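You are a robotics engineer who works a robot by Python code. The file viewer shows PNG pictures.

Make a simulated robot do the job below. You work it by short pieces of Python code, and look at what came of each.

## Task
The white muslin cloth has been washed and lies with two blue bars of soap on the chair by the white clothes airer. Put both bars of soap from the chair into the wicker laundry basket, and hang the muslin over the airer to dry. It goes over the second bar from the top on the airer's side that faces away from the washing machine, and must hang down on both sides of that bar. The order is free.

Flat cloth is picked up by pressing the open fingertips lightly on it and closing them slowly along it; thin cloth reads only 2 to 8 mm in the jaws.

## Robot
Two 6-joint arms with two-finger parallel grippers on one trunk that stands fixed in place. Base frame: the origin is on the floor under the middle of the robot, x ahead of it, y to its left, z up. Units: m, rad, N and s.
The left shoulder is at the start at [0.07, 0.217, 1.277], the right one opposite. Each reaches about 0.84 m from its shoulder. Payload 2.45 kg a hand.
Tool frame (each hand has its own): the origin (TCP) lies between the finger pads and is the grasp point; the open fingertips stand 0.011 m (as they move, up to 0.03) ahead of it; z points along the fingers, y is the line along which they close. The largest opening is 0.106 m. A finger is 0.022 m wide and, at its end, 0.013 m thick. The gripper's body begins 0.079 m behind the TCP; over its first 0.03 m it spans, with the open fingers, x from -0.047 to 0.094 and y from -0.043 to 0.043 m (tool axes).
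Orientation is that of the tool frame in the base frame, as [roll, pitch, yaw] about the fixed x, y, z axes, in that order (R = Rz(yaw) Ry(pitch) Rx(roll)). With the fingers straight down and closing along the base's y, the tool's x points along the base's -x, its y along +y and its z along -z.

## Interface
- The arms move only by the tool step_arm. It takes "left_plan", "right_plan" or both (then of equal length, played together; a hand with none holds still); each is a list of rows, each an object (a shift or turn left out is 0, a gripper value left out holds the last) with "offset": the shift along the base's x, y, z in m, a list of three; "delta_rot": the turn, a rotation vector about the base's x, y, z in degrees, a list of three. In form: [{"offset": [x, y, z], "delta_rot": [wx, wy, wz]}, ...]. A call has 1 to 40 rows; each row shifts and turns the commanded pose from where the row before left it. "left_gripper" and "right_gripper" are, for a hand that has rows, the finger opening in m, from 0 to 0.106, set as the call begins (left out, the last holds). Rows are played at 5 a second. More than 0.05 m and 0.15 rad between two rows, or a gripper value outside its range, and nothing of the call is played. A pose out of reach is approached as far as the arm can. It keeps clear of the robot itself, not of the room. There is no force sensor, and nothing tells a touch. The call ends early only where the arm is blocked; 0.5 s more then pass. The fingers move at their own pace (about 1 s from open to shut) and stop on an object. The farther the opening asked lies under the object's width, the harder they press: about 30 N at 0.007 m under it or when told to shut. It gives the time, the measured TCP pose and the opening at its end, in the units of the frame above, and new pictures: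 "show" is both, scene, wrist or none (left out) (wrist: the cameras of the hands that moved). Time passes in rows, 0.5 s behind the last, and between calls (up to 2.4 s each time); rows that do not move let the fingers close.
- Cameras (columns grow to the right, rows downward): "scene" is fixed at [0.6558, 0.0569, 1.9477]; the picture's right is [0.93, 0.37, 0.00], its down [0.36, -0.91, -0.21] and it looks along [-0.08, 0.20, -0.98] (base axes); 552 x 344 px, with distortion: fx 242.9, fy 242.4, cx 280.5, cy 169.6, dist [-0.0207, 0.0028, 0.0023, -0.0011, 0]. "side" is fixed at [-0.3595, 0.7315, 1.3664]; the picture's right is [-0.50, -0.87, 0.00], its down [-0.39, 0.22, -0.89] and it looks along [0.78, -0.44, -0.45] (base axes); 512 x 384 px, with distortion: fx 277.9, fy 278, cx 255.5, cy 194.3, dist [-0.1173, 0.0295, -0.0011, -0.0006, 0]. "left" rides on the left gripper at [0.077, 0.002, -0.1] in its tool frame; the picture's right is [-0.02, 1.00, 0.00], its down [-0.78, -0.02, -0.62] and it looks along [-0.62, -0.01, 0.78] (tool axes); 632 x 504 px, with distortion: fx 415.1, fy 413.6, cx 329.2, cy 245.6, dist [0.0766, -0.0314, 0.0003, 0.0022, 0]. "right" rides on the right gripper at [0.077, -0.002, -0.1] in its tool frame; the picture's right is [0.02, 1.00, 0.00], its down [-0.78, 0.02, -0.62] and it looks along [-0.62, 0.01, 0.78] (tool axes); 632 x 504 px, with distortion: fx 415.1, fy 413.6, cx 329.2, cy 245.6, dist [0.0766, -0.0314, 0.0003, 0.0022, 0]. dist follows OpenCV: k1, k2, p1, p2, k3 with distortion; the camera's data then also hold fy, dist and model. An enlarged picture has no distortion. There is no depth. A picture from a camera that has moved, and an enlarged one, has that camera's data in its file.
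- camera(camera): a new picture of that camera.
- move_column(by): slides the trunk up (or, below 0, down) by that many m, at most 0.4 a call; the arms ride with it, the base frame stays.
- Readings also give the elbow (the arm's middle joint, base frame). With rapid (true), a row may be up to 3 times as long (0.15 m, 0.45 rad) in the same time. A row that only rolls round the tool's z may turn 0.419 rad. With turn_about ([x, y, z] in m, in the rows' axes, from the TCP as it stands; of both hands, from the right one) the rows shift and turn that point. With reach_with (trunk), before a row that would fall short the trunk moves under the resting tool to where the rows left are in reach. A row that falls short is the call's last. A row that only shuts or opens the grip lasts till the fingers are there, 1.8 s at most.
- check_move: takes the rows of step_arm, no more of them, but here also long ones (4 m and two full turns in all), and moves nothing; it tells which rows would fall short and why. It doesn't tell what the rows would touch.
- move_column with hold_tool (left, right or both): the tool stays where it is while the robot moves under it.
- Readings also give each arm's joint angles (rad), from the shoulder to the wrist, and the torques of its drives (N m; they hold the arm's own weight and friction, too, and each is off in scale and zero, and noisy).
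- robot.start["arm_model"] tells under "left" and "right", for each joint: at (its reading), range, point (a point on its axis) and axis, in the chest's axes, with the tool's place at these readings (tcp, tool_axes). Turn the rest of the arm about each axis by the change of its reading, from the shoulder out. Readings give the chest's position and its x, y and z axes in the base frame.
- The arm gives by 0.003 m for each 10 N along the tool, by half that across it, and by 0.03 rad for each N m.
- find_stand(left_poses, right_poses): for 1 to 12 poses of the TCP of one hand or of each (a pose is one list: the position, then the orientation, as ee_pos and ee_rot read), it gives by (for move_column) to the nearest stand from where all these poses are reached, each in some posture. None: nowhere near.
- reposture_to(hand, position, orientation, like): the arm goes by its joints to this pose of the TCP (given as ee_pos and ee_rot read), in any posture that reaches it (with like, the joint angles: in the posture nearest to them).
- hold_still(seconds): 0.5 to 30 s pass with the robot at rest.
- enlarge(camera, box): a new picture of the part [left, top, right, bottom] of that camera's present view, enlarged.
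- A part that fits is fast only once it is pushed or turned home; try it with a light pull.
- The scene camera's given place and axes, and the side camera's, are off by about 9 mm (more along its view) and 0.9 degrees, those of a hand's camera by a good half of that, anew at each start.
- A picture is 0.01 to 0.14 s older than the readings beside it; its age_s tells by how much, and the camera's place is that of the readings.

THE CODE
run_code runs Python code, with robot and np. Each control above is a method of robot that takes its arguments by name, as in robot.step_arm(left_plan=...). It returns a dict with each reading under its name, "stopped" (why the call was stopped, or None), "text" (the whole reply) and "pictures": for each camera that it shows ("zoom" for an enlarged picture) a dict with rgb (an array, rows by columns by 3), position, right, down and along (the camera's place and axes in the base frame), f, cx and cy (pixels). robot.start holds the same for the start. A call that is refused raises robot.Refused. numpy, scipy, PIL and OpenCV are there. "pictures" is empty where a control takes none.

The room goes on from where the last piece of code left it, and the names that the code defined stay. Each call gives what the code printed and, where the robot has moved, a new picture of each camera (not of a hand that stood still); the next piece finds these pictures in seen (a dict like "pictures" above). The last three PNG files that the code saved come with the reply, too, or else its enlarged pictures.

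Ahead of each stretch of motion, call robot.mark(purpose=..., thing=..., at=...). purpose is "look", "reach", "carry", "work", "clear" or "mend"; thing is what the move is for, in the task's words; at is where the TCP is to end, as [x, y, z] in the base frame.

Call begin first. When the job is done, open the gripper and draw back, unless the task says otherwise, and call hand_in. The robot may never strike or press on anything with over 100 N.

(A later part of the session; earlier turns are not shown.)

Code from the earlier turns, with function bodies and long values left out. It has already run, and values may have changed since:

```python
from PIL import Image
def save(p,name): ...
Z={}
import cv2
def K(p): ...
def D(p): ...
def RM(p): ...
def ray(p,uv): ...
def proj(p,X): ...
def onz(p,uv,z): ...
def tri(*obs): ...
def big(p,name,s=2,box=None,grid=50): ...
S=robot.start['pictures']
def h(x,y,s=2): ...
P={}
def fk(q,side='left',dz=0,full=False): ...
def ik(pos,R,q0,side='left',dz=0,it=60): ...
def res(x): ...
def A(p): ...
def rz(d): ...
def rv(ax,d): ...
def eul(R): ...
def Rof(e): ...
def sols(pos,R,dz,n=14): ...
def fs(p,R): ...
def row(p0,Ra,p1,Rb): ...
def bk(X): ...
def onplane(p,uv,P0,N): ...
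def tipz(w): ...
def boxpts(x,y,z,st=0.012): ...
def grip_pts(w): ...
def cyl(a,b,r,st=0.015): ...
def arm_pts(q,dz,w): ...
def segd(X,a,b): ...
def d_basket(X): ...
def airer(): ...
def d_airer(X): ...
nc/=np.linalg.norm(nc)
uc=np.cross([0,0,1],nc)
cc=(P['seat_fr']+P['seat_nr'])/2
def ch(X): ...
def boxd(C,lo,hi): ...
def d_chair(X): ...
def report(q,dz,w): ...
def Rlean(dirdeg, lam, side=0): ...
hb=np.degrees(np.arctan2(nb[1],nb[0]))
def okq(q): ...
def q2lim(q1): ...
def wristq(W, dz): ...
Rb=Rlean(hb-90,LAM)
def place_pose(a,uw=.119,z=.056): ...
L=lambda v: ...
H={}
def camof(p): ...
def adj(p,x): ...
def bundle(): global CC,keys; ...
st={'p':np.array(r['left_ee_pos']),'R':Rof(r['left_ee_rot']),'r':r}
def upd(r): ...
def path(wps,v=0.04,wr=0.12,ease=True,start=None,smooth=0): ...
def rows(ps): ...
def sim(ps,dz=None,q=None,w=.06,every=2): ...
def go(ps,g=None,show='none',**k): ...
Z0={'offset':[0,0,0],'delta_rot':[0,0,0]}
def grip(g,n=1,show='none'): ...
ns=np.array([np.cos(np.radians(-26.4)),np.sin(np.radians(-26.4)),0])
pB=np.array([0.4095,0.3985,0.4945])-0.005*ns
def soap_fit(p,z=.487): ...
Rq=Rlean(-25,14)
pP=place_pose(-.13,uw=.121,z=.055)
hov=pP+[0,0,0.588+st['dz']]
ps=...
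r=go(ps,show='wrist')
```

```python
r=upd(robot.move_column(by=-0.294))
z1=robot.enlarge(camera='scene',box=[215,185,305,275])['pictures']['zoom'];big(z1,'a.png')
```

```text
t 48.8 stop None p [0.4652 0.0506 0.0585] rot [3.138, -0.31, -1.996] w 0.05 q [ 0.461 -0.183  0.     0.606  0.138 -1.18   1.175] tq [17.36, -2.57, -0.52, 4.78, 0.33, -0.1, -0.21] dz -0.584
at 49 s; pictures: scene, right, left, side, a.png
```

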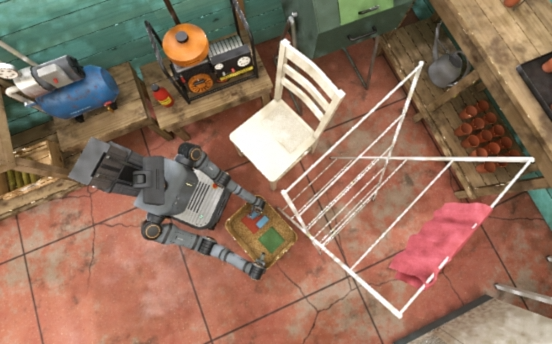

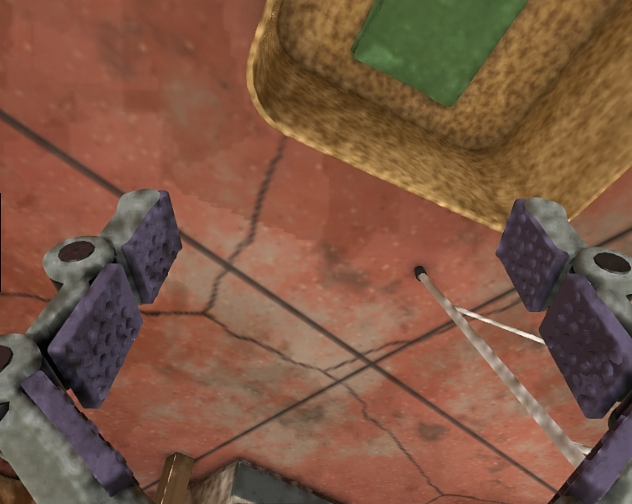

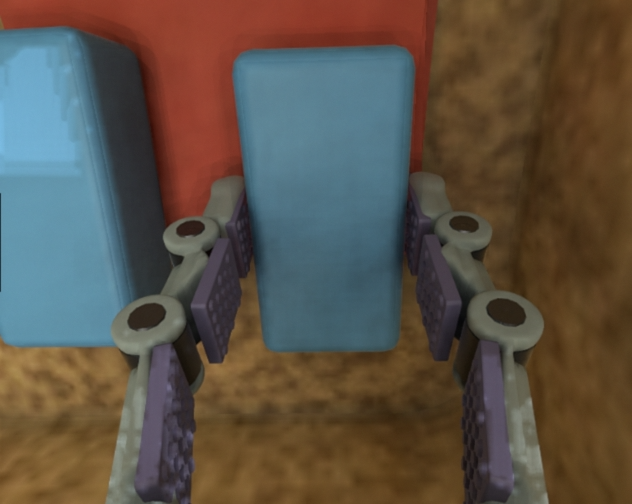

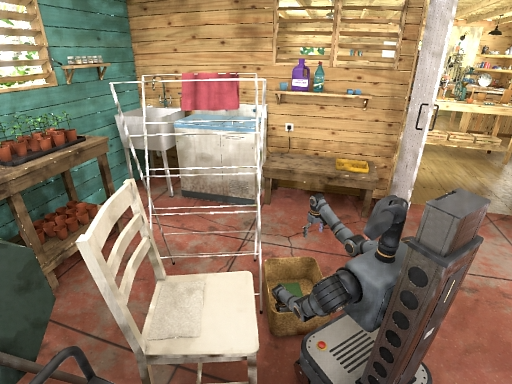

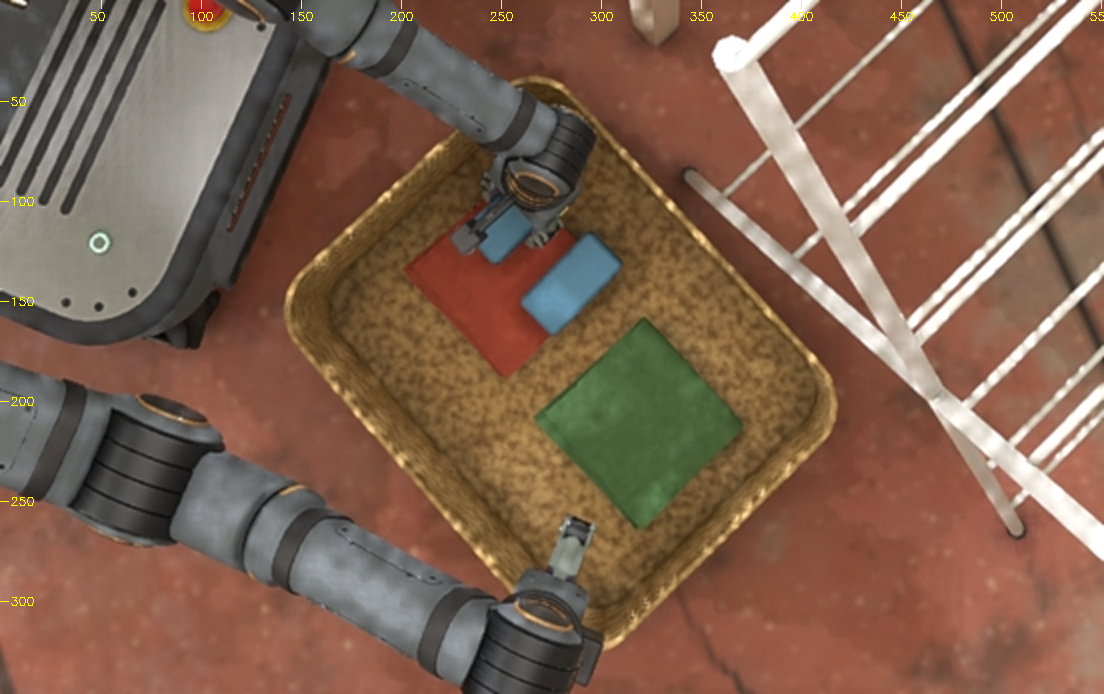

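```python
O=P['bar2_R'].copy();ua=P['bar2_L']-O;ua[2]=0;LA=np.linalg.norm(ua);ua/=LA;na=np.array([ua[1],-ua[0],0]);AS=airer()
print(O,ua,LA,[ch(P[k])[0] for k in('cloth_c1','cloth_c2','cloth_c3','cloth_c4')])
ha=np.degrees(np.arctan2(na[1],na[0]));hc=np.degrees(np.arctan2(nc[1],nc[0]))
def chp(n,u,z): return cc+n*nc+u*uc+[0,0,z]
def ap(u,n,z): return O+u*ua+n*na+[0,0,z]
def Rhang(th,psi,cam=-1):
    # fingers point along n, th below level, yawed psi toward +u; camera on the side cam*u
    z=na*np.cos(np.radians(th))-np.array([0,0,1])*np.sin(np.radians(th));x=cam*ua
    return rz(psi)@np.c_[x,np.cross(z,x),z]
for nm,n,lam in(('far',.103,0),('far',.103,-8),('near',-.093,0)):
    for dz in(-.5,-.45,-.4,-.35,-.3):
        o=[]
        for z in(.485,.56):
            q,e=ik(chp(n,.298,z),Rlean(hc-90,lam),[.3,.7,0,1,.6,-1.4,1.5],dz=dz);o.append((q.round(2),round(float(e),3)))
        print(nm,lam,dz,*o,report(q,dz,.06))
for cam in(-1,1):
  for u,psi in((.16,10),(.19,10),(.22,10),(.22,18),(.25,18)):
    for dz in(-.05,.05):
        q,e=ik(ap(u,.06,.02),Rhang(35,psi,cam),[1,.1,0,.8,-.3,-.9,-1.5*cam],dz=dz)
        print(cam,u,psi,dz,q.round(2),round(e,3),report(q,dz,.005))
```

```text
[0.7082 0.1034 1.0508] [0.4207 0.9072 0.    ] 0.595929267818911 [array([0.1455, 0.2031, 0.4614]), array([-0.1376,  0.2024,  0.4605]), array([-0.147 ,  0.3947,  0.4632]), array([0.1394, 0.3941, 0.4605])]
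far 0 -0.5 (array([ 1.05,  0.67,  0.  ,  0.56,  0.32, -1.71,  0.58]), 0.0) (array([ 1.15,  0.69,  0.  ,  0.64,  0.27, -1.87,  0.57]), 0.0) bask 0.504 airer 0.350 fbar5 seat 0.077 back 0.050
far 0 -0.45 (array([ 1.08,  0.64,  0.  ,  0.38,  0.29, -1.54,  0.55]), 0.0) (array([ 1.07,  0.68,  0.  ,  0.6 ,  0.31, -1.77,  0.58]), 0.0) bask 0.518 airer 0.350 fbar5 seat 0.077 back 0.050
far 0 -0.4 (array([ 1.2 ,  0.61,  0.  ,  0.04,  0.22, -1.31,  0.48]), 0.015) (array([ 1.05,  0.66,  0.  ,  0.5 ,  0.31, -1.63,  0.57]), 0.0) bask 0.518 airer 0.350 fbar5 seat 0.077 back 0.050
far 0 -0.35 (array([ 1.11,  0.58,  0.  ,  0.03,  0.27, -1.23,  0.47]), 0.035) (array([ 1.15,  0.63,  0.  ,  0.19,  0.24, -1.41,  0.52]), 0.002) bask 0.518 airer 0.351 fbar5 seat 0.077 back 0.052
far 0 -0.3 (array([ 1.03,  0.55,  0.  ,  0.03,  0.31, -1.16,  0.45]), 0.058) (array([ 1.13,  0.59,  0.  ,  0.08,  0.26, -1.29,  0.48]), 0.025) bask 0.503 airer 0.351 fbar5 seat 0.080 back 0.069
far -8 -0.5 (array([ 0.84,  0.7 ,  0.  ,  0.88,  0.37, -1.71,  0.69]), 0.0) (array([ 0.96,  0.72,  0.  ,  0.93,  0.33, -1.87,  0.66]), 0.0) bask 0.479 airer 0.349 fbar5 seat 0.076 back 0.062
far -8 -0.45 (array([ 0.8 ,  0.67,  0.  ,  0.79,  0.36, -1.59,  0.68]), 0.0) (array([ 0.87,  0.71,  0.  ,  0.91,  0.36, -1.77,  0.68]), 0.0) bask 0.508 airer 0.349 fbar5 seat 0.076 back 0.062
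far -8 -0.4 (array([ 0.81,  0.63,  0.  ,  0.64,  0.33, -1.44,  0.65]), 0.0) (array([ 0.81,  0.68,  0.  ,  0.84,  0.37, -1.65,  0.68]), 0.0) bask 0.519 airer 0.349 fbar5 seat 0.076 back 0.062
far -8 -0.35 (array([ 1.01,  0.57,  0.  ,  0.19,  0.23, -1.17,  0.58]), 0.001) (array([ 0.8 ,  0.65,  0.  ,  0.73,  0.35, -1.52,  0.67]), 0.0) bask 0.519 airer 0.349 fbar5 seat 0.076 back 0.062
far -8 -0.3 (array([ 1.02,  0.54,  0.  ,  0.03,  0.23, -1.02,  0.54]), 0.029) (array([ 0.85,  0.6 ,  0.  ,  0.51,  0.3 , -1.35,  0.63]), 0.0) bask 0.519 airer 0.349 fbar5 seat 0.076 back 0.062
near 0 -0.5 (array([-0.23,  1.56,  0.  ,  1.18,  1.65, -1.36,  0.74]), 0.0) (array([-0.1 ,  1.65,  0.  ,  1.19,  1.68, -1.51,  0.75]), 0.011) bask 0.565 airer 0.518 fbar5 seat 0.078 back 0.049
near 0 -0.45 (array([ 0.01,  1.29,  0.  ,  1.12,  1.32, -1.46,  0.7 ]), 0.0) (array([-0.16,  1.57,  0.  ,  1.18,  1.63, -1.43,  0.74]), 0.004) bask 0.569 airer 0.526 fbar5 seat 0.076 back 0.047
near 0 -0.4 (array([ 0.1 ,  1.14,  0.  ,  1.02,  1.15, -1.44,  0.64]), 0.0) (array([-0.05,  1.39,  0.  ,  1.16,  1.42, -1.45,  0.73]), 0.0) bask 0.568 airer 0.528 fbar5 seat 0.077 back 0.050
near 0 -0.35 (array([ 0.2 ,  1.01,  0.  ,  0.87,  1.  , -1.39,  0.55]), 0.0) (array([ 0.05,  1.21,  0.  ,  1.07,  1.23, -1.45,  0.67]), 0.0) bask 0.568 airer 0.528 fbar5 seat 0.077 back 0.050
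near 0 -0.3 (array([ 0.35,  0.89,  0.  ,  0.62,  0.86, -1.29,  0.42]), 0.0) (array([ 0.15,  1.07,  0.  ,  0.95,  1.07, -1.42,  0.6 ]), 0.0) bask 0.568 airer 0.528 fbar5 seat 0.077 back 0.050
-1 0.16 10 -0.05 [ 1.08  0.1   0.    0.83  0.37 -1.    1.2 ] 0.0 bask 0.851 airer 0.021 bar2 seat 0.597 back 0.399
-1 0.16 10 0.05 [ 1.    0.09  0.    0.67  0.44 -0.78  1.09] 0.0 bask 0.858 airer 0.021 bar2 seat 0.653 back 0.399
-1 0.19 10 -0.05 [ 1.18  0.14  0.    0.64  0.44 -0.94  1.12] 0.0 bask 0.865 airer 0.021 bar2 seat 0.621 back 0.375
-1 0.19 10 0.05 [ 1.16  0.13  0.    0.37  0.56 -0.68  0.93] 0.0 bask 0.865 airer 0.021 bar2 seat 0.653 back 0.375
-1 0.22 10 -0.05 [ 1.42  0.17  0.    0.19  0.54 -0.76  0.93] 0.001 bask 0.873 airer 0.021 bar2 seat 0.653 back 0.352
-1 0.22 10 0.05 [ 1.34  0.16  0.    0.03  0.68 -0.56  0.75] 0.016 bask 0.873 airer 0.017 bar2 seat 0.649 back 0.353
-1 0.22 18 -0.05 [ 1.26  0.14  0.    0.5   0.31 -0.83  1.24] 0.0 bask 0.874 airer 0.021 bar2 seat 0.641 back 0.361
-1 0.22 18 0.05 [ 1.33  0.13  0.    0.06  0.47 -0.48  1.03] 0.006 bask 0.874 airer 0.020 bar2 seat 0.651 back 0.361
-1 0.25 18 -0.05 [ 1.3   0.17  0.    0.41  0.36 -0.8   1.18] 0.01 bask 0.881 airer 0.017 bar2 seat 0.649 back 0.339
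-1 0.25 18 0.05 [ 1.18  0.17  0.    0.33  0.42 -0.61  1.11] 0.024 bask 0.882 airer 0.013 bar2 seat 0.647 back 0.340
1 0.16 10 -0.05 [ 1.09  0.1   0.    0.83  0.37 -1.   -1.94] 0.0 bask 0.851 airer 0.021 bar2 seat 0.597 back 0.358
1 0.16 10 0.05 [ 1.    0.09  0.    0.67  0.44 -0.78 -2.05] 0.0 bask 0.858 airer 0.021 bar2 seat 0.653 back 0.358
1 0.19 10 -0.05 [ 1.18  0.14  0.    0.64  0.43 -0.94 -2.03] 0.0 bask 0.865 airer 0.021 bar2 seat 0.621 back 0.336
1 0.19 10 0.05 [ 1.16  0.13  0.    0.37  0.56 -0.68 -2.21] 0.0 bask 0.865 airer 0.021 bar2 seat 0.653 back 0.336
1 0.22 10 -0.05 [ 1.42  0.17  0.    0.19  0.54 -0.76 -2.21] 0.001 bask 0.873 airer 0.021 bar2 seat 0.653 back 0.315
1 0.22 10 0.05 [ 1.34  0.16  0.    0.03  0.68 -0.56 -2.39] 0.016 bask 0.873 airer 0.017 bar2 seat 0.649 back 0.315
1 0.22 18 -0.05 [ 1.26  0.14  0.    0.5   0.31 -0.83 -1.9 ] 0.0 bask 0.874 airer 0.021 bar2 seat 0.641 back 0.319
1 0.22 18 0.05 [ 1.33  0.13  0.    0.06  0.47 -0.48 -2.11] 0.006 bask 0.874 airer 0.020 bar2 seat 0.651 back 0.319
1 0.25 18 -0.05 [ 1.34  0.17  0.    0.33  0.37 -0.77 -1.98] 0.011 bask 0.881 airer 0.018 bar2 seat 0.649 back 0.299
1 0.25 18 0.05 [ 1.18  0.17  0.    0.33  0.42 -0.61 -2.03] 0.024 bask 0.882 airer 0.013 bar2 seat 0.647 back 0.300
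at 49 s; pictures: none, as the robot has not moved
```

```python
robot.mark(purpose='clear',thing='second bar of soap',at=L(st['p']+[0,0,0.16]))
r=grip(0.064)
r=upd(robot.move_column(by=0.16))
Rc=Rlean(hc-90,-4)
pC=chp(0.090,0.298,0.486)
ps=path([([0.47,0.085,0.31],Rlean(hb-90,15)),([0.485,0.135,0.46],Rlean(hb-90,12)),([0.51,0.23,0.54],Rlean(hb-90,8)),(pC+[-.005,-.04,0.075],Rc),(pC+[0,0,0.06],Rc)],v=0.042,smooth=2)
q=sim(ps);sim([(pC,Rc)],q=q)
print(robot.check_move(left_plan=rows(ps+[(pC,Rc)]))['text'])
```

```text
t 50.3 stop None p [0.4664 0.0516 0.0564] rot [3.138, -0.31, -1.996] w 0.0634 q [ 0.473 -0.182  0.     0.585  0.141 -1.171  1.173] tq [18.68, -2.57, -0.35, 4.97, 0.35, -0.19, -0.18] dz -0.584
t 52.9 stop None p [0.4666 0.0504 0.2154] rot [3.138, -0.31, -1.996] w 0.0634 q [ 0.468 -0.182  0.     0.593  0.14  -1.175  1.173] tq [17.6, -3.14, -0.47, 5.34, 0.26, -0.35, -0.13] dz -0.425
0 [0.467 0.05  0.215] [ 0.49 -0.18  0.    0.54  0.14 -1.15  1.17] e0.000 m0.02 bask 0.033 airer 0.144 fpostR seat 0.089 back 0.473
2 [0.468 0.068 0.262] [ 0.34 -0.18  0.    0.95  0.1  -1.4   1.19] e0.000 m-0.02 bask 0.046 airer 0.156 fpostR seat 0.081 back 0.463
4 [0.473 0.093 0.335] [ 0.26 -0.18  0.    1.3   0.06 -1.66  1.2 ] e0.000 m-0.01 bask 0.106 airer 0.172 fpostR seat 0.086 back 0.454
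6 [0.481 0.12  0.412] [ 0.28 -0.15  0.    1.52  0.06 -1.89  1.21] e0.000 m0.01 bask 0.180 airer 0.186 fpostR seat 0.081 back 0.440
8 [0.492 0.162 0.479] [ 0.37 -0.06  0.    1.63  0.14 -2.01  1.22] e0.025 m0.11 bask 0.243 airer 0.189 fpostR seat 0.085 back 0.413
10 [0.506 0.224 0.526] [ 0.47  0.12  0.    1.65  0.29 -2.01  1.24] e0.061 m0.32 bask 0.299 airer 0.200 fpostR seat 0.043 back 0.365
12 [0.516 0.3   0.544] [ 0.51  0.33  0.    1.6   0.43 -2.01  1.2 ] e0.052 m0.54 bask 0.340 airer 0.250 fpostR seat 0.059 back 0.305
14 [0.524 0.382 0.55 ] [ 0.54  0.51  0.    1.49  0.53 -2.01  1.11] e0.019 m0.73 bask 0.382 airer 0.290 fbar5 seat 0.065 back 0.238
16 [0.531 0.463 0.555] [ 0.6   0.64  0.    1.32  0.55 -1.96  0.97] e0.000 m0.89 bask 0.429 airer 0.324 fbar5 seat 0.072 back 0.169
18 [0.538 0.54  0.556] [ 0.71  0.71  0.    1.08  0.5  -1.83  0.8 ] e0.000 m0.98 bask 0.483 airer 0.346 fbar5 seat 0.073 back 0.101
20 [0.544 0.587 0.546] [ 0.86  0.71  0.    0.79  0.41 -1.71  0.64] e0.000 m1.03 bask 0.512 airer 0.354 fbar5 seat 0.062 back 0.055
0 [0.544 0.587 0.486] [ 0.84  0.67  0.    0.65  0.39 -1.55  0.62] e0.000 m0.98 bask 0.472 airer 0.331 fbar5 seat 0.002 back 0.048
left hand would fall short: row 2, 3, 4, 5, 6, 7, 8, 9, 10, 11, 12, 13, 14 (row 2: the arm would meet the robot's body; short by 0.022 m and 0.017 rad; another posture of the arm reaches the last pose; with reach_with the robot looks for a place from which the rows are in reach)
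at 53 s; pictures: scene, right, left, side
```

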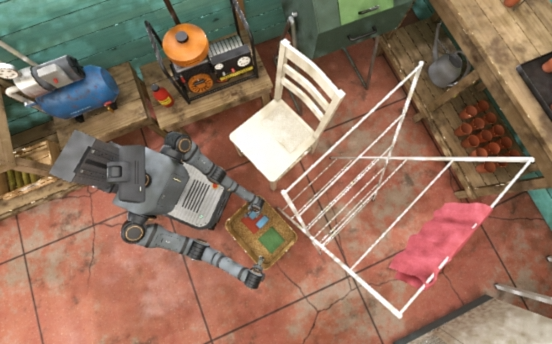

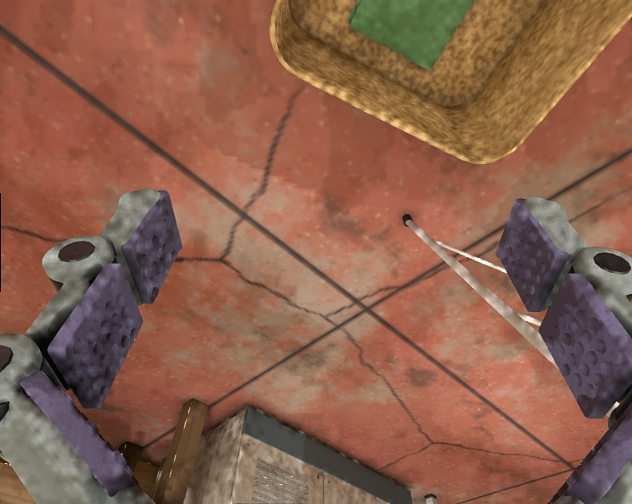

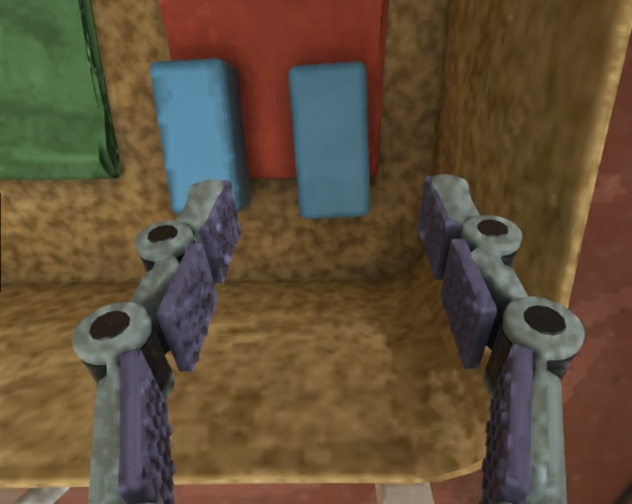

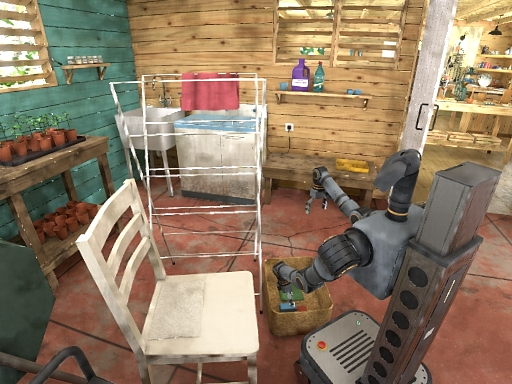

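```python
ry=lambda d: rv([0,1,0],-d)
ps=path([([0.488,0.078,0.30],Rlean(hb-90,16)),([0.52,0.125,0.44],ry(4)@Rlean(hb-90,13)),([0.555,0.215,0.535],ry(10)@Rlean(hb-90,8)),([0.56,0.38,0.56],ry(7)@Rlean(hb-90,2)),(pC+[0,-.04,0.072],Rc),(pC+[0,0,0.06],Rc)],v=0.042,smooth=2)
q=sim(ps)
print(robot.check_move(left_plan=rows(ps+[(pC,Rc)]))['text'])
```

```text
0 [0.467 0.05  0.215] [ 0.49 -0.18  0.    0.54  0.14 -1.15  1.17] e0.000 m0.02 bask 0.033 airer 0.144 fpostR seat 0.089 back 0.473
2 [0.478 0.066 0.262] [ 0.39 -0.18  0.    0.88  0.11 -1.38  1.19] e0.000 m-0.01 bask 0.053 airer 0.146 fpostR seat 0.081 back 0.460
4 [0.496 0.09  0.334] [ 0.34 -0.17  0.    1.19  0.09 -1.61  1.2 ] e0.000 m0.00 bask 0.113 airer 0.151 fpostR seat 0.079 back 0.448
6 [0.514 0.117 0.41 ] [ 0.36 -0.14  0.    1.41  0.09 -1.81  1.2 ] e0.000 m0.03 bask 0.176 airer 0.154 fpostR seat 0.069 back 0.433
8 [0.533 0.16  0.476] [ 0.42 -0.06  0.    1.54  0.13 -1.93  1.2 ] e0.000 m0.13 bask 0.240 airer 0.163 fpostR seat 0.072 back 0.407
10 [0.551 0.22  0.526] [ 0.48  0.1   0.    1.62  0.24 -1.98  1.19] e0.000 m0.30 bask 0.296 airer 0.190 fpostR seat 0.038 back 0.367
12 [0.557 0.296 0.547] [ 0.54  0.3   0.    1.56  0.38 -1.99  1.17] e0.000 m0.52 bask 0.341 airer 0.242 fpostR seat 0.058 back 0.304
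14 [0.558 0.378 0.557] [ 0.58  0.49  0.    1.46  0.5  -1.95  1.1 ] e0.000 m0.72 bask 0.389 airer 0.277 fbar5 seat 0.070 back 0.234
16 [0.552 0.461 0.559] [ 0.63  0.62  0.    1.29  0.53 -1.9   0.96] e0.000 m0.87 bask 0.437 airer 0.309 fbar5 seat 0.073 back 0.165
18 [0.545 0.538 0.556] [ 0.74  0.69  0.    1.05  0.47 -1.82  0.79] e0.000 m0.97 bask 0.483 airer 0.339 fbar5 seat 0.072 back 0.099
20 [0.544 0.587 0.546] [ 0.86  0.71  0.    0.79  0.41 -1.71  0.64] e0.000 m1.03 bask 0.512 airer 0.354 fbar5 seat 0.062 back 0.055
every row is in reach
at 53 s; pictures: scene, side
```

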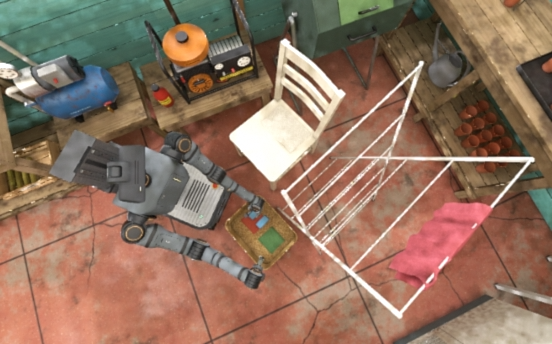

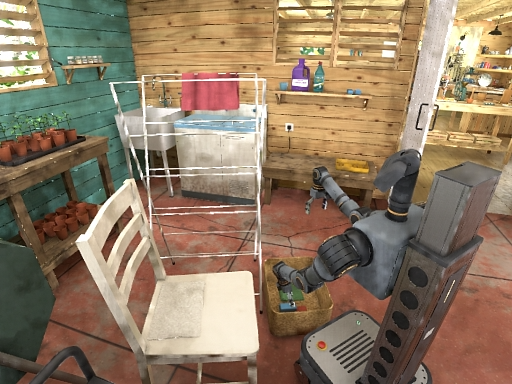

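```python
robot.mark(purpose='reach',thing='white muslin cloth',at=L(pC))
r=go(ps,g=0.06,show='wrist');H['m']=r['pictures']['left'];H['m']['cam']='left'
big(H['m'],'a.png')
z1=robot.enlarge(camera='side',box=[130,240,250,345])['pictures']['zoom'];big(z1,'b.png')
```

```text
t 58.1 stop None p [0.5421 0.5859 0.5482] rot [-3.141, 0.069, -2.009] w 0.0596 q [ 0.838  0.726  0.     0.831  0.431 -1.726  0.649] tq [20.38, 6.74, -0.35, 5.84, -0.13, -0.01, -0.11] dz -0.425
at 58 s; pictures: scene, left, side, a.png, b.png
```

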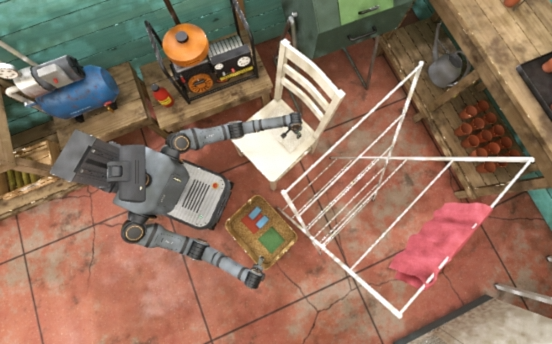

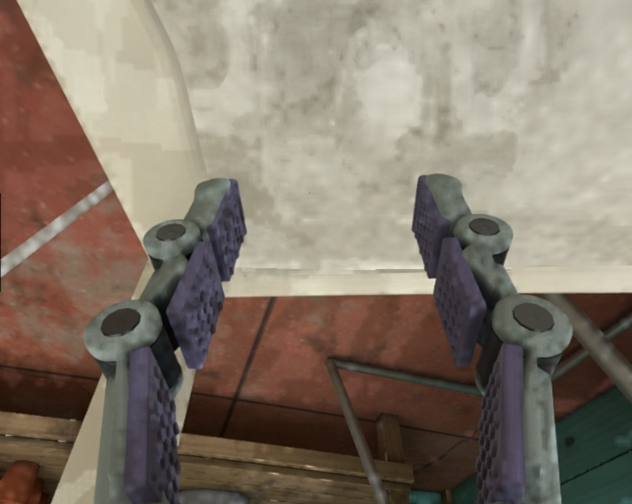

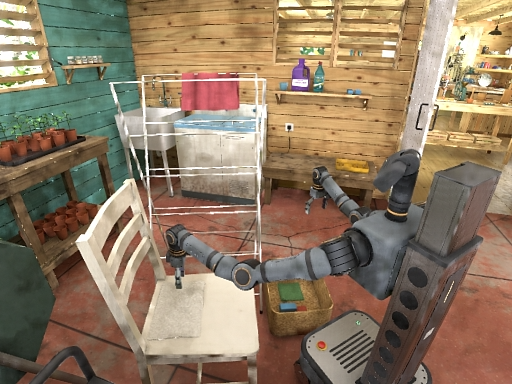

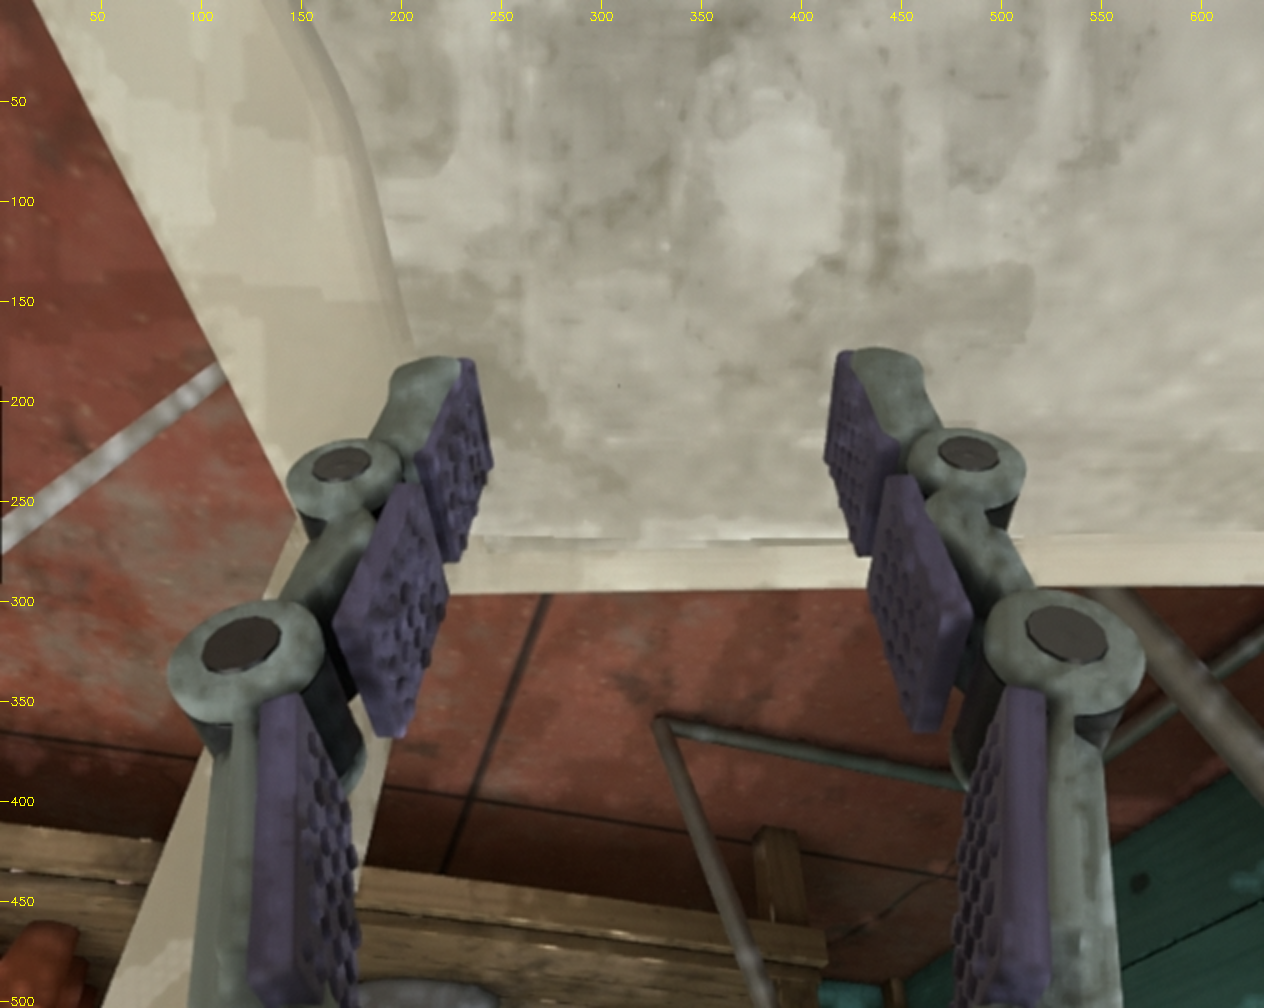

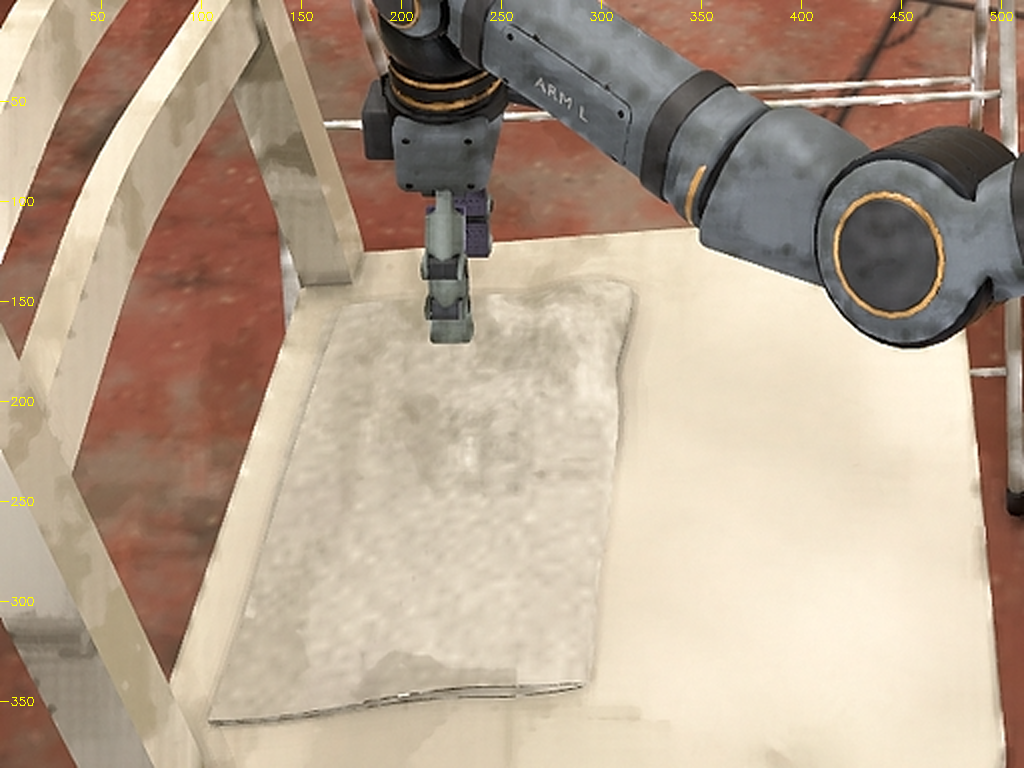

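```python
p=A(H['m'])
for c in [(312,35),(358,110),(385,210),(412,340),(520,538),(800,541),(1200,533)]: print(c,ch(onz(p,h(*c),.461))[0])
print('tcp',ch(st['p']))
# seat's back and right edges from several cameras, at trial heights
for z in(.450,.455,.460):
    print(z,'back hand',ch(onz(p,h(700,591),z))[0,1].round(4),'back scene',ch(onz(A(Z['c4']),h(680,243),z))[0,1].round(4),'back left0',ch(onz(A(S['left']),h(900,75),z))[0,1].round(4),
      '| right hand',ch(onz(p,h(140,210),z))[0,0].round(4),'right side',ch(onz(A(z1),h(520,241),z))[0,0].round(4),'right scene',ch(onz(A(Z['c4']),h(640,538),z))[0,0].round(4),'a',ch(onz(A(H['a']),h(800,742),z))[0,0].round(4))
print('soapB top', P['soapB'], 'j', soap_fit(H['j'],.487)[1], soap_fit(H['k'],.487)[1], soap_fit(H['j'],.485)[1], soap_fit(H['k'],.485)[1])
```

```text
(312, 35) [0.1571 0.2545 0.461 ]
(358, 110) [0.1521 0.2679 0.461 ]
(385, 210) [0.152  0.2886 0.461 ]
(412, 340) [0.1537 0.3215 0.461 ]
(520, 538) [0.1367 0.3919 0.461 ]
(800, 541) [0.0511 0.3952 0.461 ]
(1200, 533) [-0.0653  0.3939  0.461 ]
tcp [[0.0892 0.2961 0.5482]]
0.45 back hand 0.4305 back scene 0.4286 back left0 0.4287 | right hand 0.2119 right side 0.2032 right scene 0.1983 a 0.2124
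0.455 back hand 0.4248 back scene 0.4268 back left0 0.4271 | right hand 0.2087 right side 0.1978 right scene 0.199 a 0.2086
0.46 back hand 0.419 back scene 0.4249 back left0 0.4255 | right hand 0.2055 right side 0.1924 right scene 0.1998 a 0.2048
soapB top [0.4085 0.4    0.4885] j (48.724552154541016, 99.07080841064453) (48.710323333740234, 99.23210906982422) (49.2769775390625, 100.19406127929688) (49.502159118652344, 100.84526062011719)
at 58 s; pictures: none, as the robot has not moved
```

```python
pC=chp(0.093,0.298,0.4865)
ps=path([(pC,Rc)],v=0.018)
r=go(ps,show='wrist');H['n']=r['pictures']['left'];H['n']['cam']='left'
print(ch(st['p']))
z1=robot.enlarge(camera='side',box=[150,262,215,312])['pictures']['zoom'];big(z1,'b.png')
z2=robot.enlarge(camera='left',box=[150,100,510,340])['pictures']['zoom'];big(z2,'a.png')
```

```text
t 59.8 stop None p [0.5479 0.5868 0.4863] rot [3.14, 0.073, -2.002] w 0.0596 q [ 0.85   0.67   0.     0.648  0.38  -1.55   0.62 ] tq [21.49, 6.38, -0.36, 5.99, -0.13, 0.12, -0.21] dz -0.425
[[0.0941 0.2994 0.4863]]
at 60 s; pictures: scene, left, side, b.png, a.png
```

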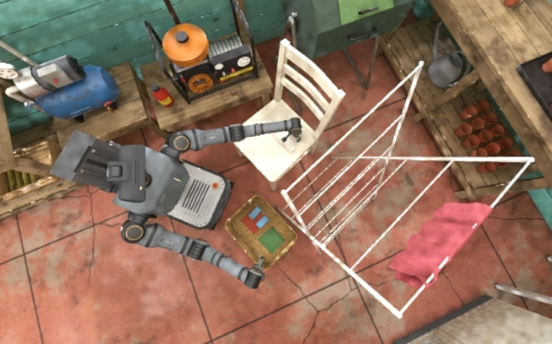

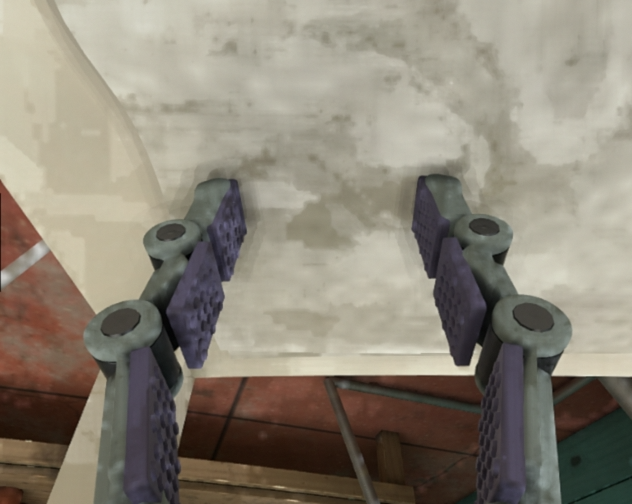

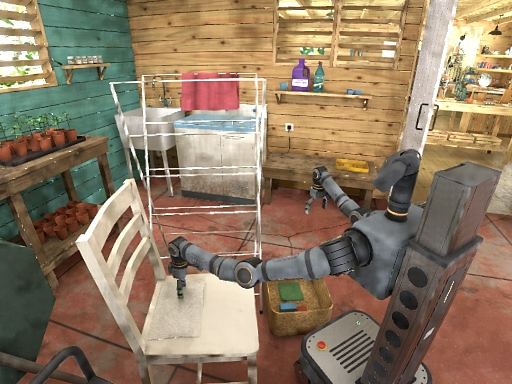

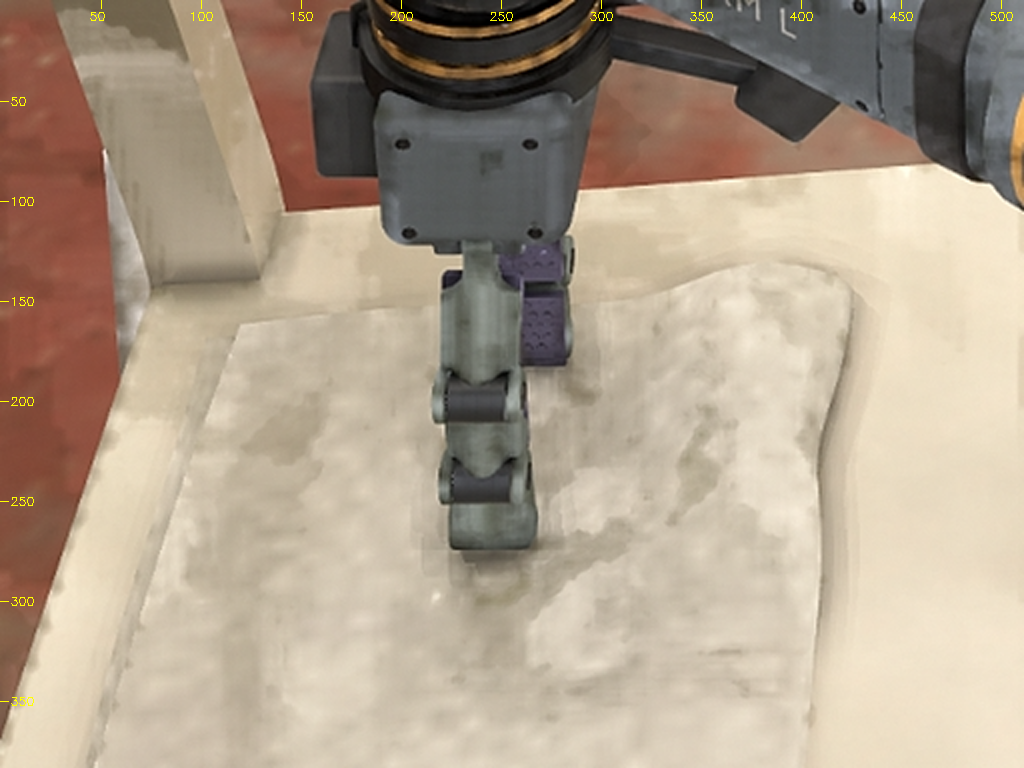

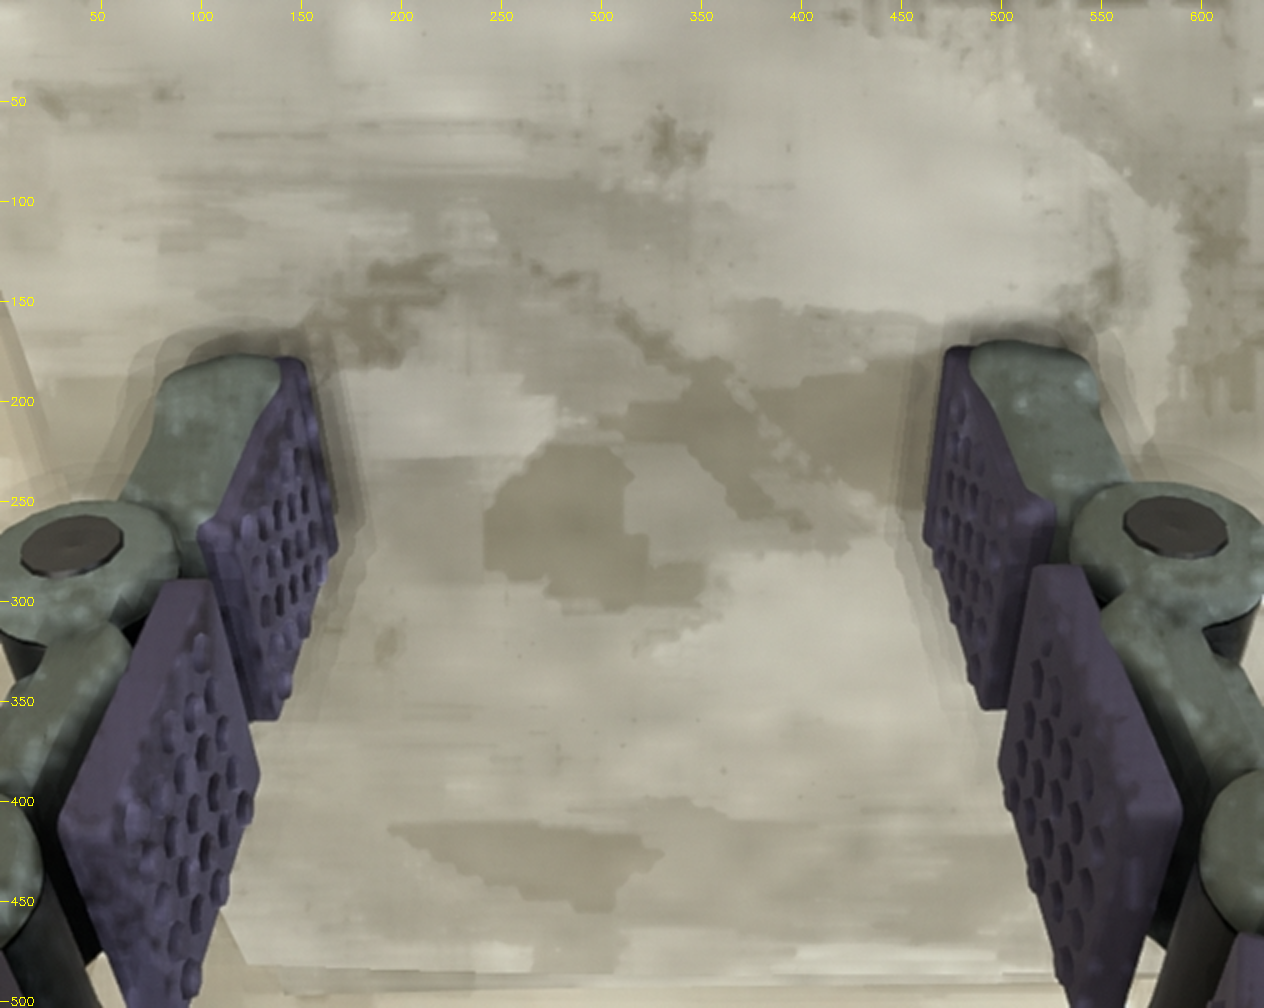

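```python
def edge_row(p,col,r0,r1):
    im=p['rgb'].astype(float);g=im[r0:r1,col-6:col+7,1].mean(1);d=-np.diff(g);i=np.argmax(d);w=d[i-1:i+2];return r0+i+.5+(w[2]-w[0])/w.sum()
for col in(290,380):
    a=edge_row(H['m'],col,280,310);b=edge_row(H['n'],col,362,390)
    print(a,b,[(z,round(float(ch(onz(A(H['m']),(col,a),z))[0,1]-ch(onz(A(H['n']),(col,b),z))[0,1]),4)) for z in(.445,.45,.455,.46)])
print([(z,round(float(ch(onz(A(H['m']),(400,270.3),z))[0,1]-ch(onz(A(H['n']),(400,353.5),z))[0,1]),4)) for z in(.45,.455,.46,.465)])
F=np.array([[x,y,tipz(.06)] for y in(-.031,.031) for x in(.011,-.011)])@st['R'].T+st['p']
print(F,proj(A(H['n']),F))
```

```text
295.5015835312747 375.5219976218787 [(0.445, -0.0075), (0.45, -0.0047), (0.455, -0.0019), (0.46, 0.0009)]
294.3278247501922 374.752903907075 [(0.445, -0.0075), (0.45, -0.0047), (0.455, -0.0019), (0.46, 0.0009)]
[(0.45, -0.0064), (0.455, -0.0038), (0.46, -0.0012), (0.465, 0.0013)]
[[0.5723 0.5657 0.4576]
 [0.5815 0.5857 0.4592]
 [0.516  0.5917 0.4577]
 [0.5251 0.6116 0.4593]] [[246.737  172.5087]
 [255.2759 225.1726]
 [430.1145 169.1002]
 [422.0857 222.5031]]
at 60 s; pictures: none, as the robot has not moved
```

```python
r=upd(robot.step_arm(left_plan=[{'offset':[0,0,-0.003]},Z0],show='none'))
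```

```text
t 60.3 stop None p [0.5479 0.588  0.4842] rot [-3.139, 0.071, -2.003] w 0.0604 q [ 0.855  0.668  0.     0.634  0.38  -1.541  0.616] tq [19.34, 6.02, -0.36, 5.15, -0.24, 0.32, -0.16] dz -0.424
at 60 s; pictures: scene, side
```

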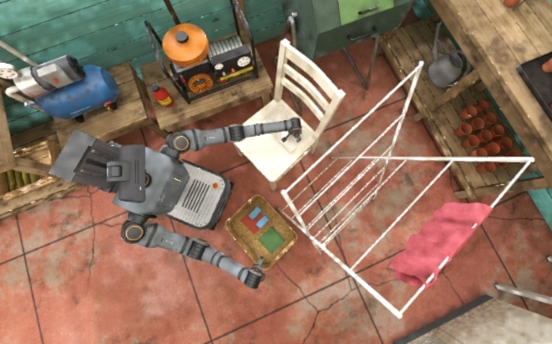

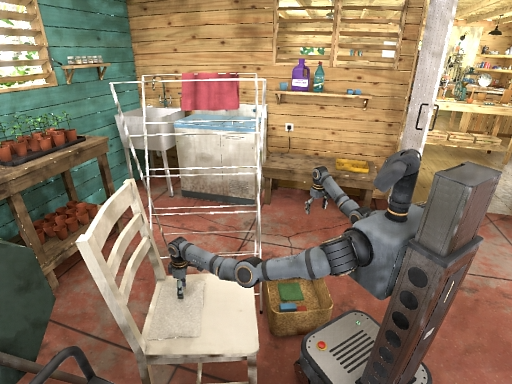

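```python
robot.mark(purpose='work',thing='white muslin cloth',at=L(st['p']))
ims=[]
for w in(0.046,0.032):
    r=grip(w,show='wrist');ims.append(r['pictures']['left']['rgb'])
Image.fromarray(np.hstack(ims)).save('a.png')
z1=robot.enlarge(camera='side',box=[150,262,215,312])['pictures']['zoom'];big(z1,'b.png')
```

```text
t 61.3 stop None p [0.5491 0.5871 0.4868] rot [-3.131, 0.076, -2.004] w 0.0457 q [ 0.843  0.672  0.     0.654  0.391 -1.541  0.62 ] tq [15.57, 6.21, -0.3, 3.95, -0.3, -0.29, -0.15] dz -0.424
t 62.3 stop None p [0.5498 0.5862 0.4872] rot [-3.137, 0.071, -2.004] w 0.0334 q [ 0.857  0.668  0.     0.635  0.382 -1.541  0.613] tq [14.65, 5.71, -0.34, 3.75, -0.32, -0.31, -0.1] dz -0.424
at 62 s; pictures: scene, left, side, a.png, b.png
```

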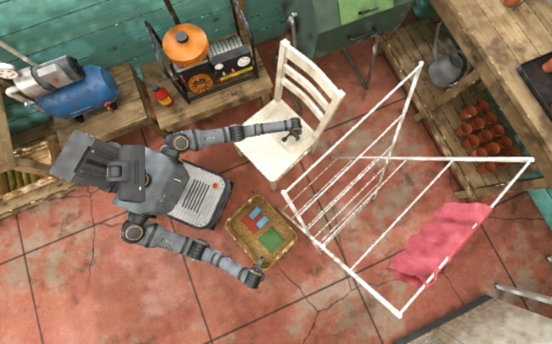

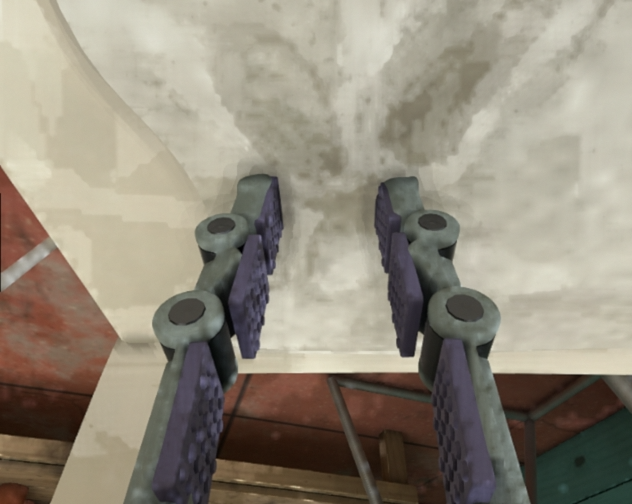

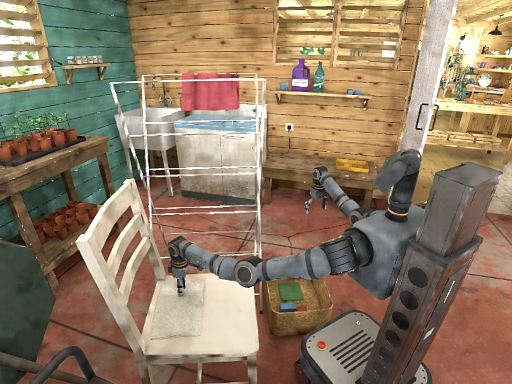

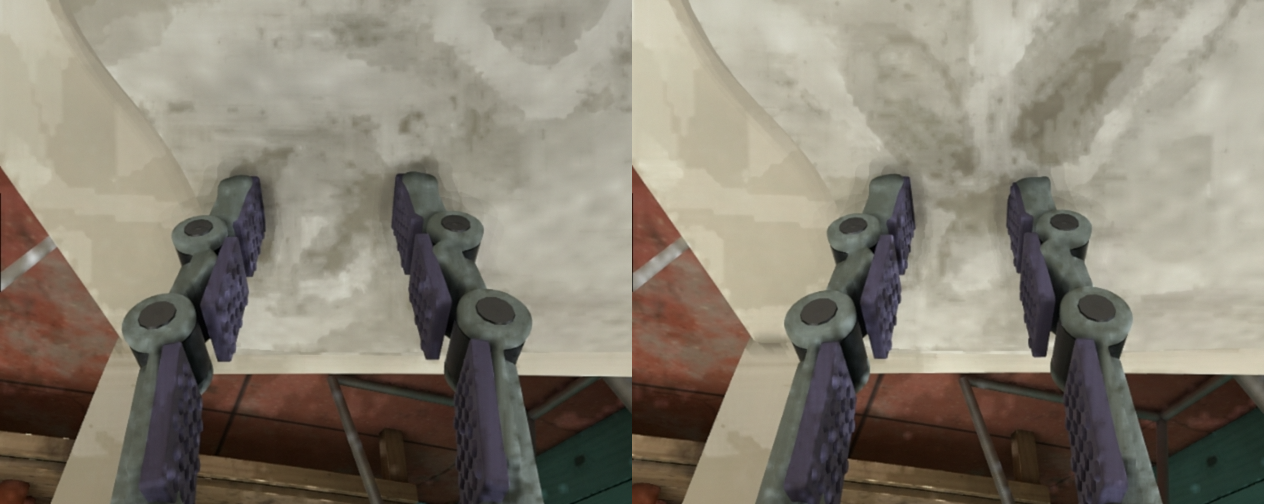

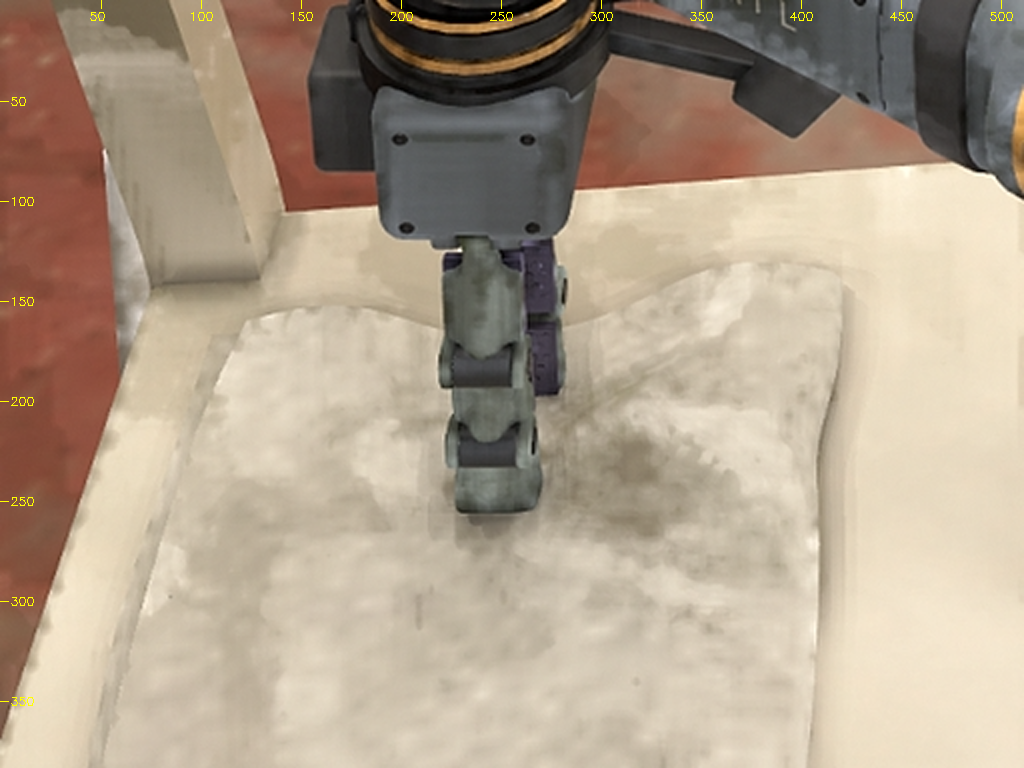

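```python
ims=[]
for w in(0.017,0.0):
    r=grip(w,show='wrist');ims.append(r['pictures']['left']['rgb'])
Image.fromarray(np.hstack(ims)).save('a.png')
z1=robot.enlarge(camera='side',box=[140,262,225,345])['pictures']['zoom'];big(z1,'b.png')
```

```text
t 63.7 stop None p [0.5496 0.5867 0.4877] rot [-3.134, 0.074, -2.001] w 0.0221 q [ 0.85   0.672  0.     0.646  0.389 -1.545  0.62 ] tq [14.36, 5.74, -0.44, 3.51, -0.09, -0.75, -0.15] dz -0.424
t 65.4 stop None p [0.5486 0.5862 0.4886] rot [-3.133, 0.07, -2.0] w 0.0211 q [ 0.857  0.672  0.     0.637  0.387 -1.543  0.616] tq [13.76, 5.21, -0.34, 3.14, -0.04, -0.64, -0.12] dz -0.424
at 67 s; pictures: scene, left, side, a.png, b.png
```

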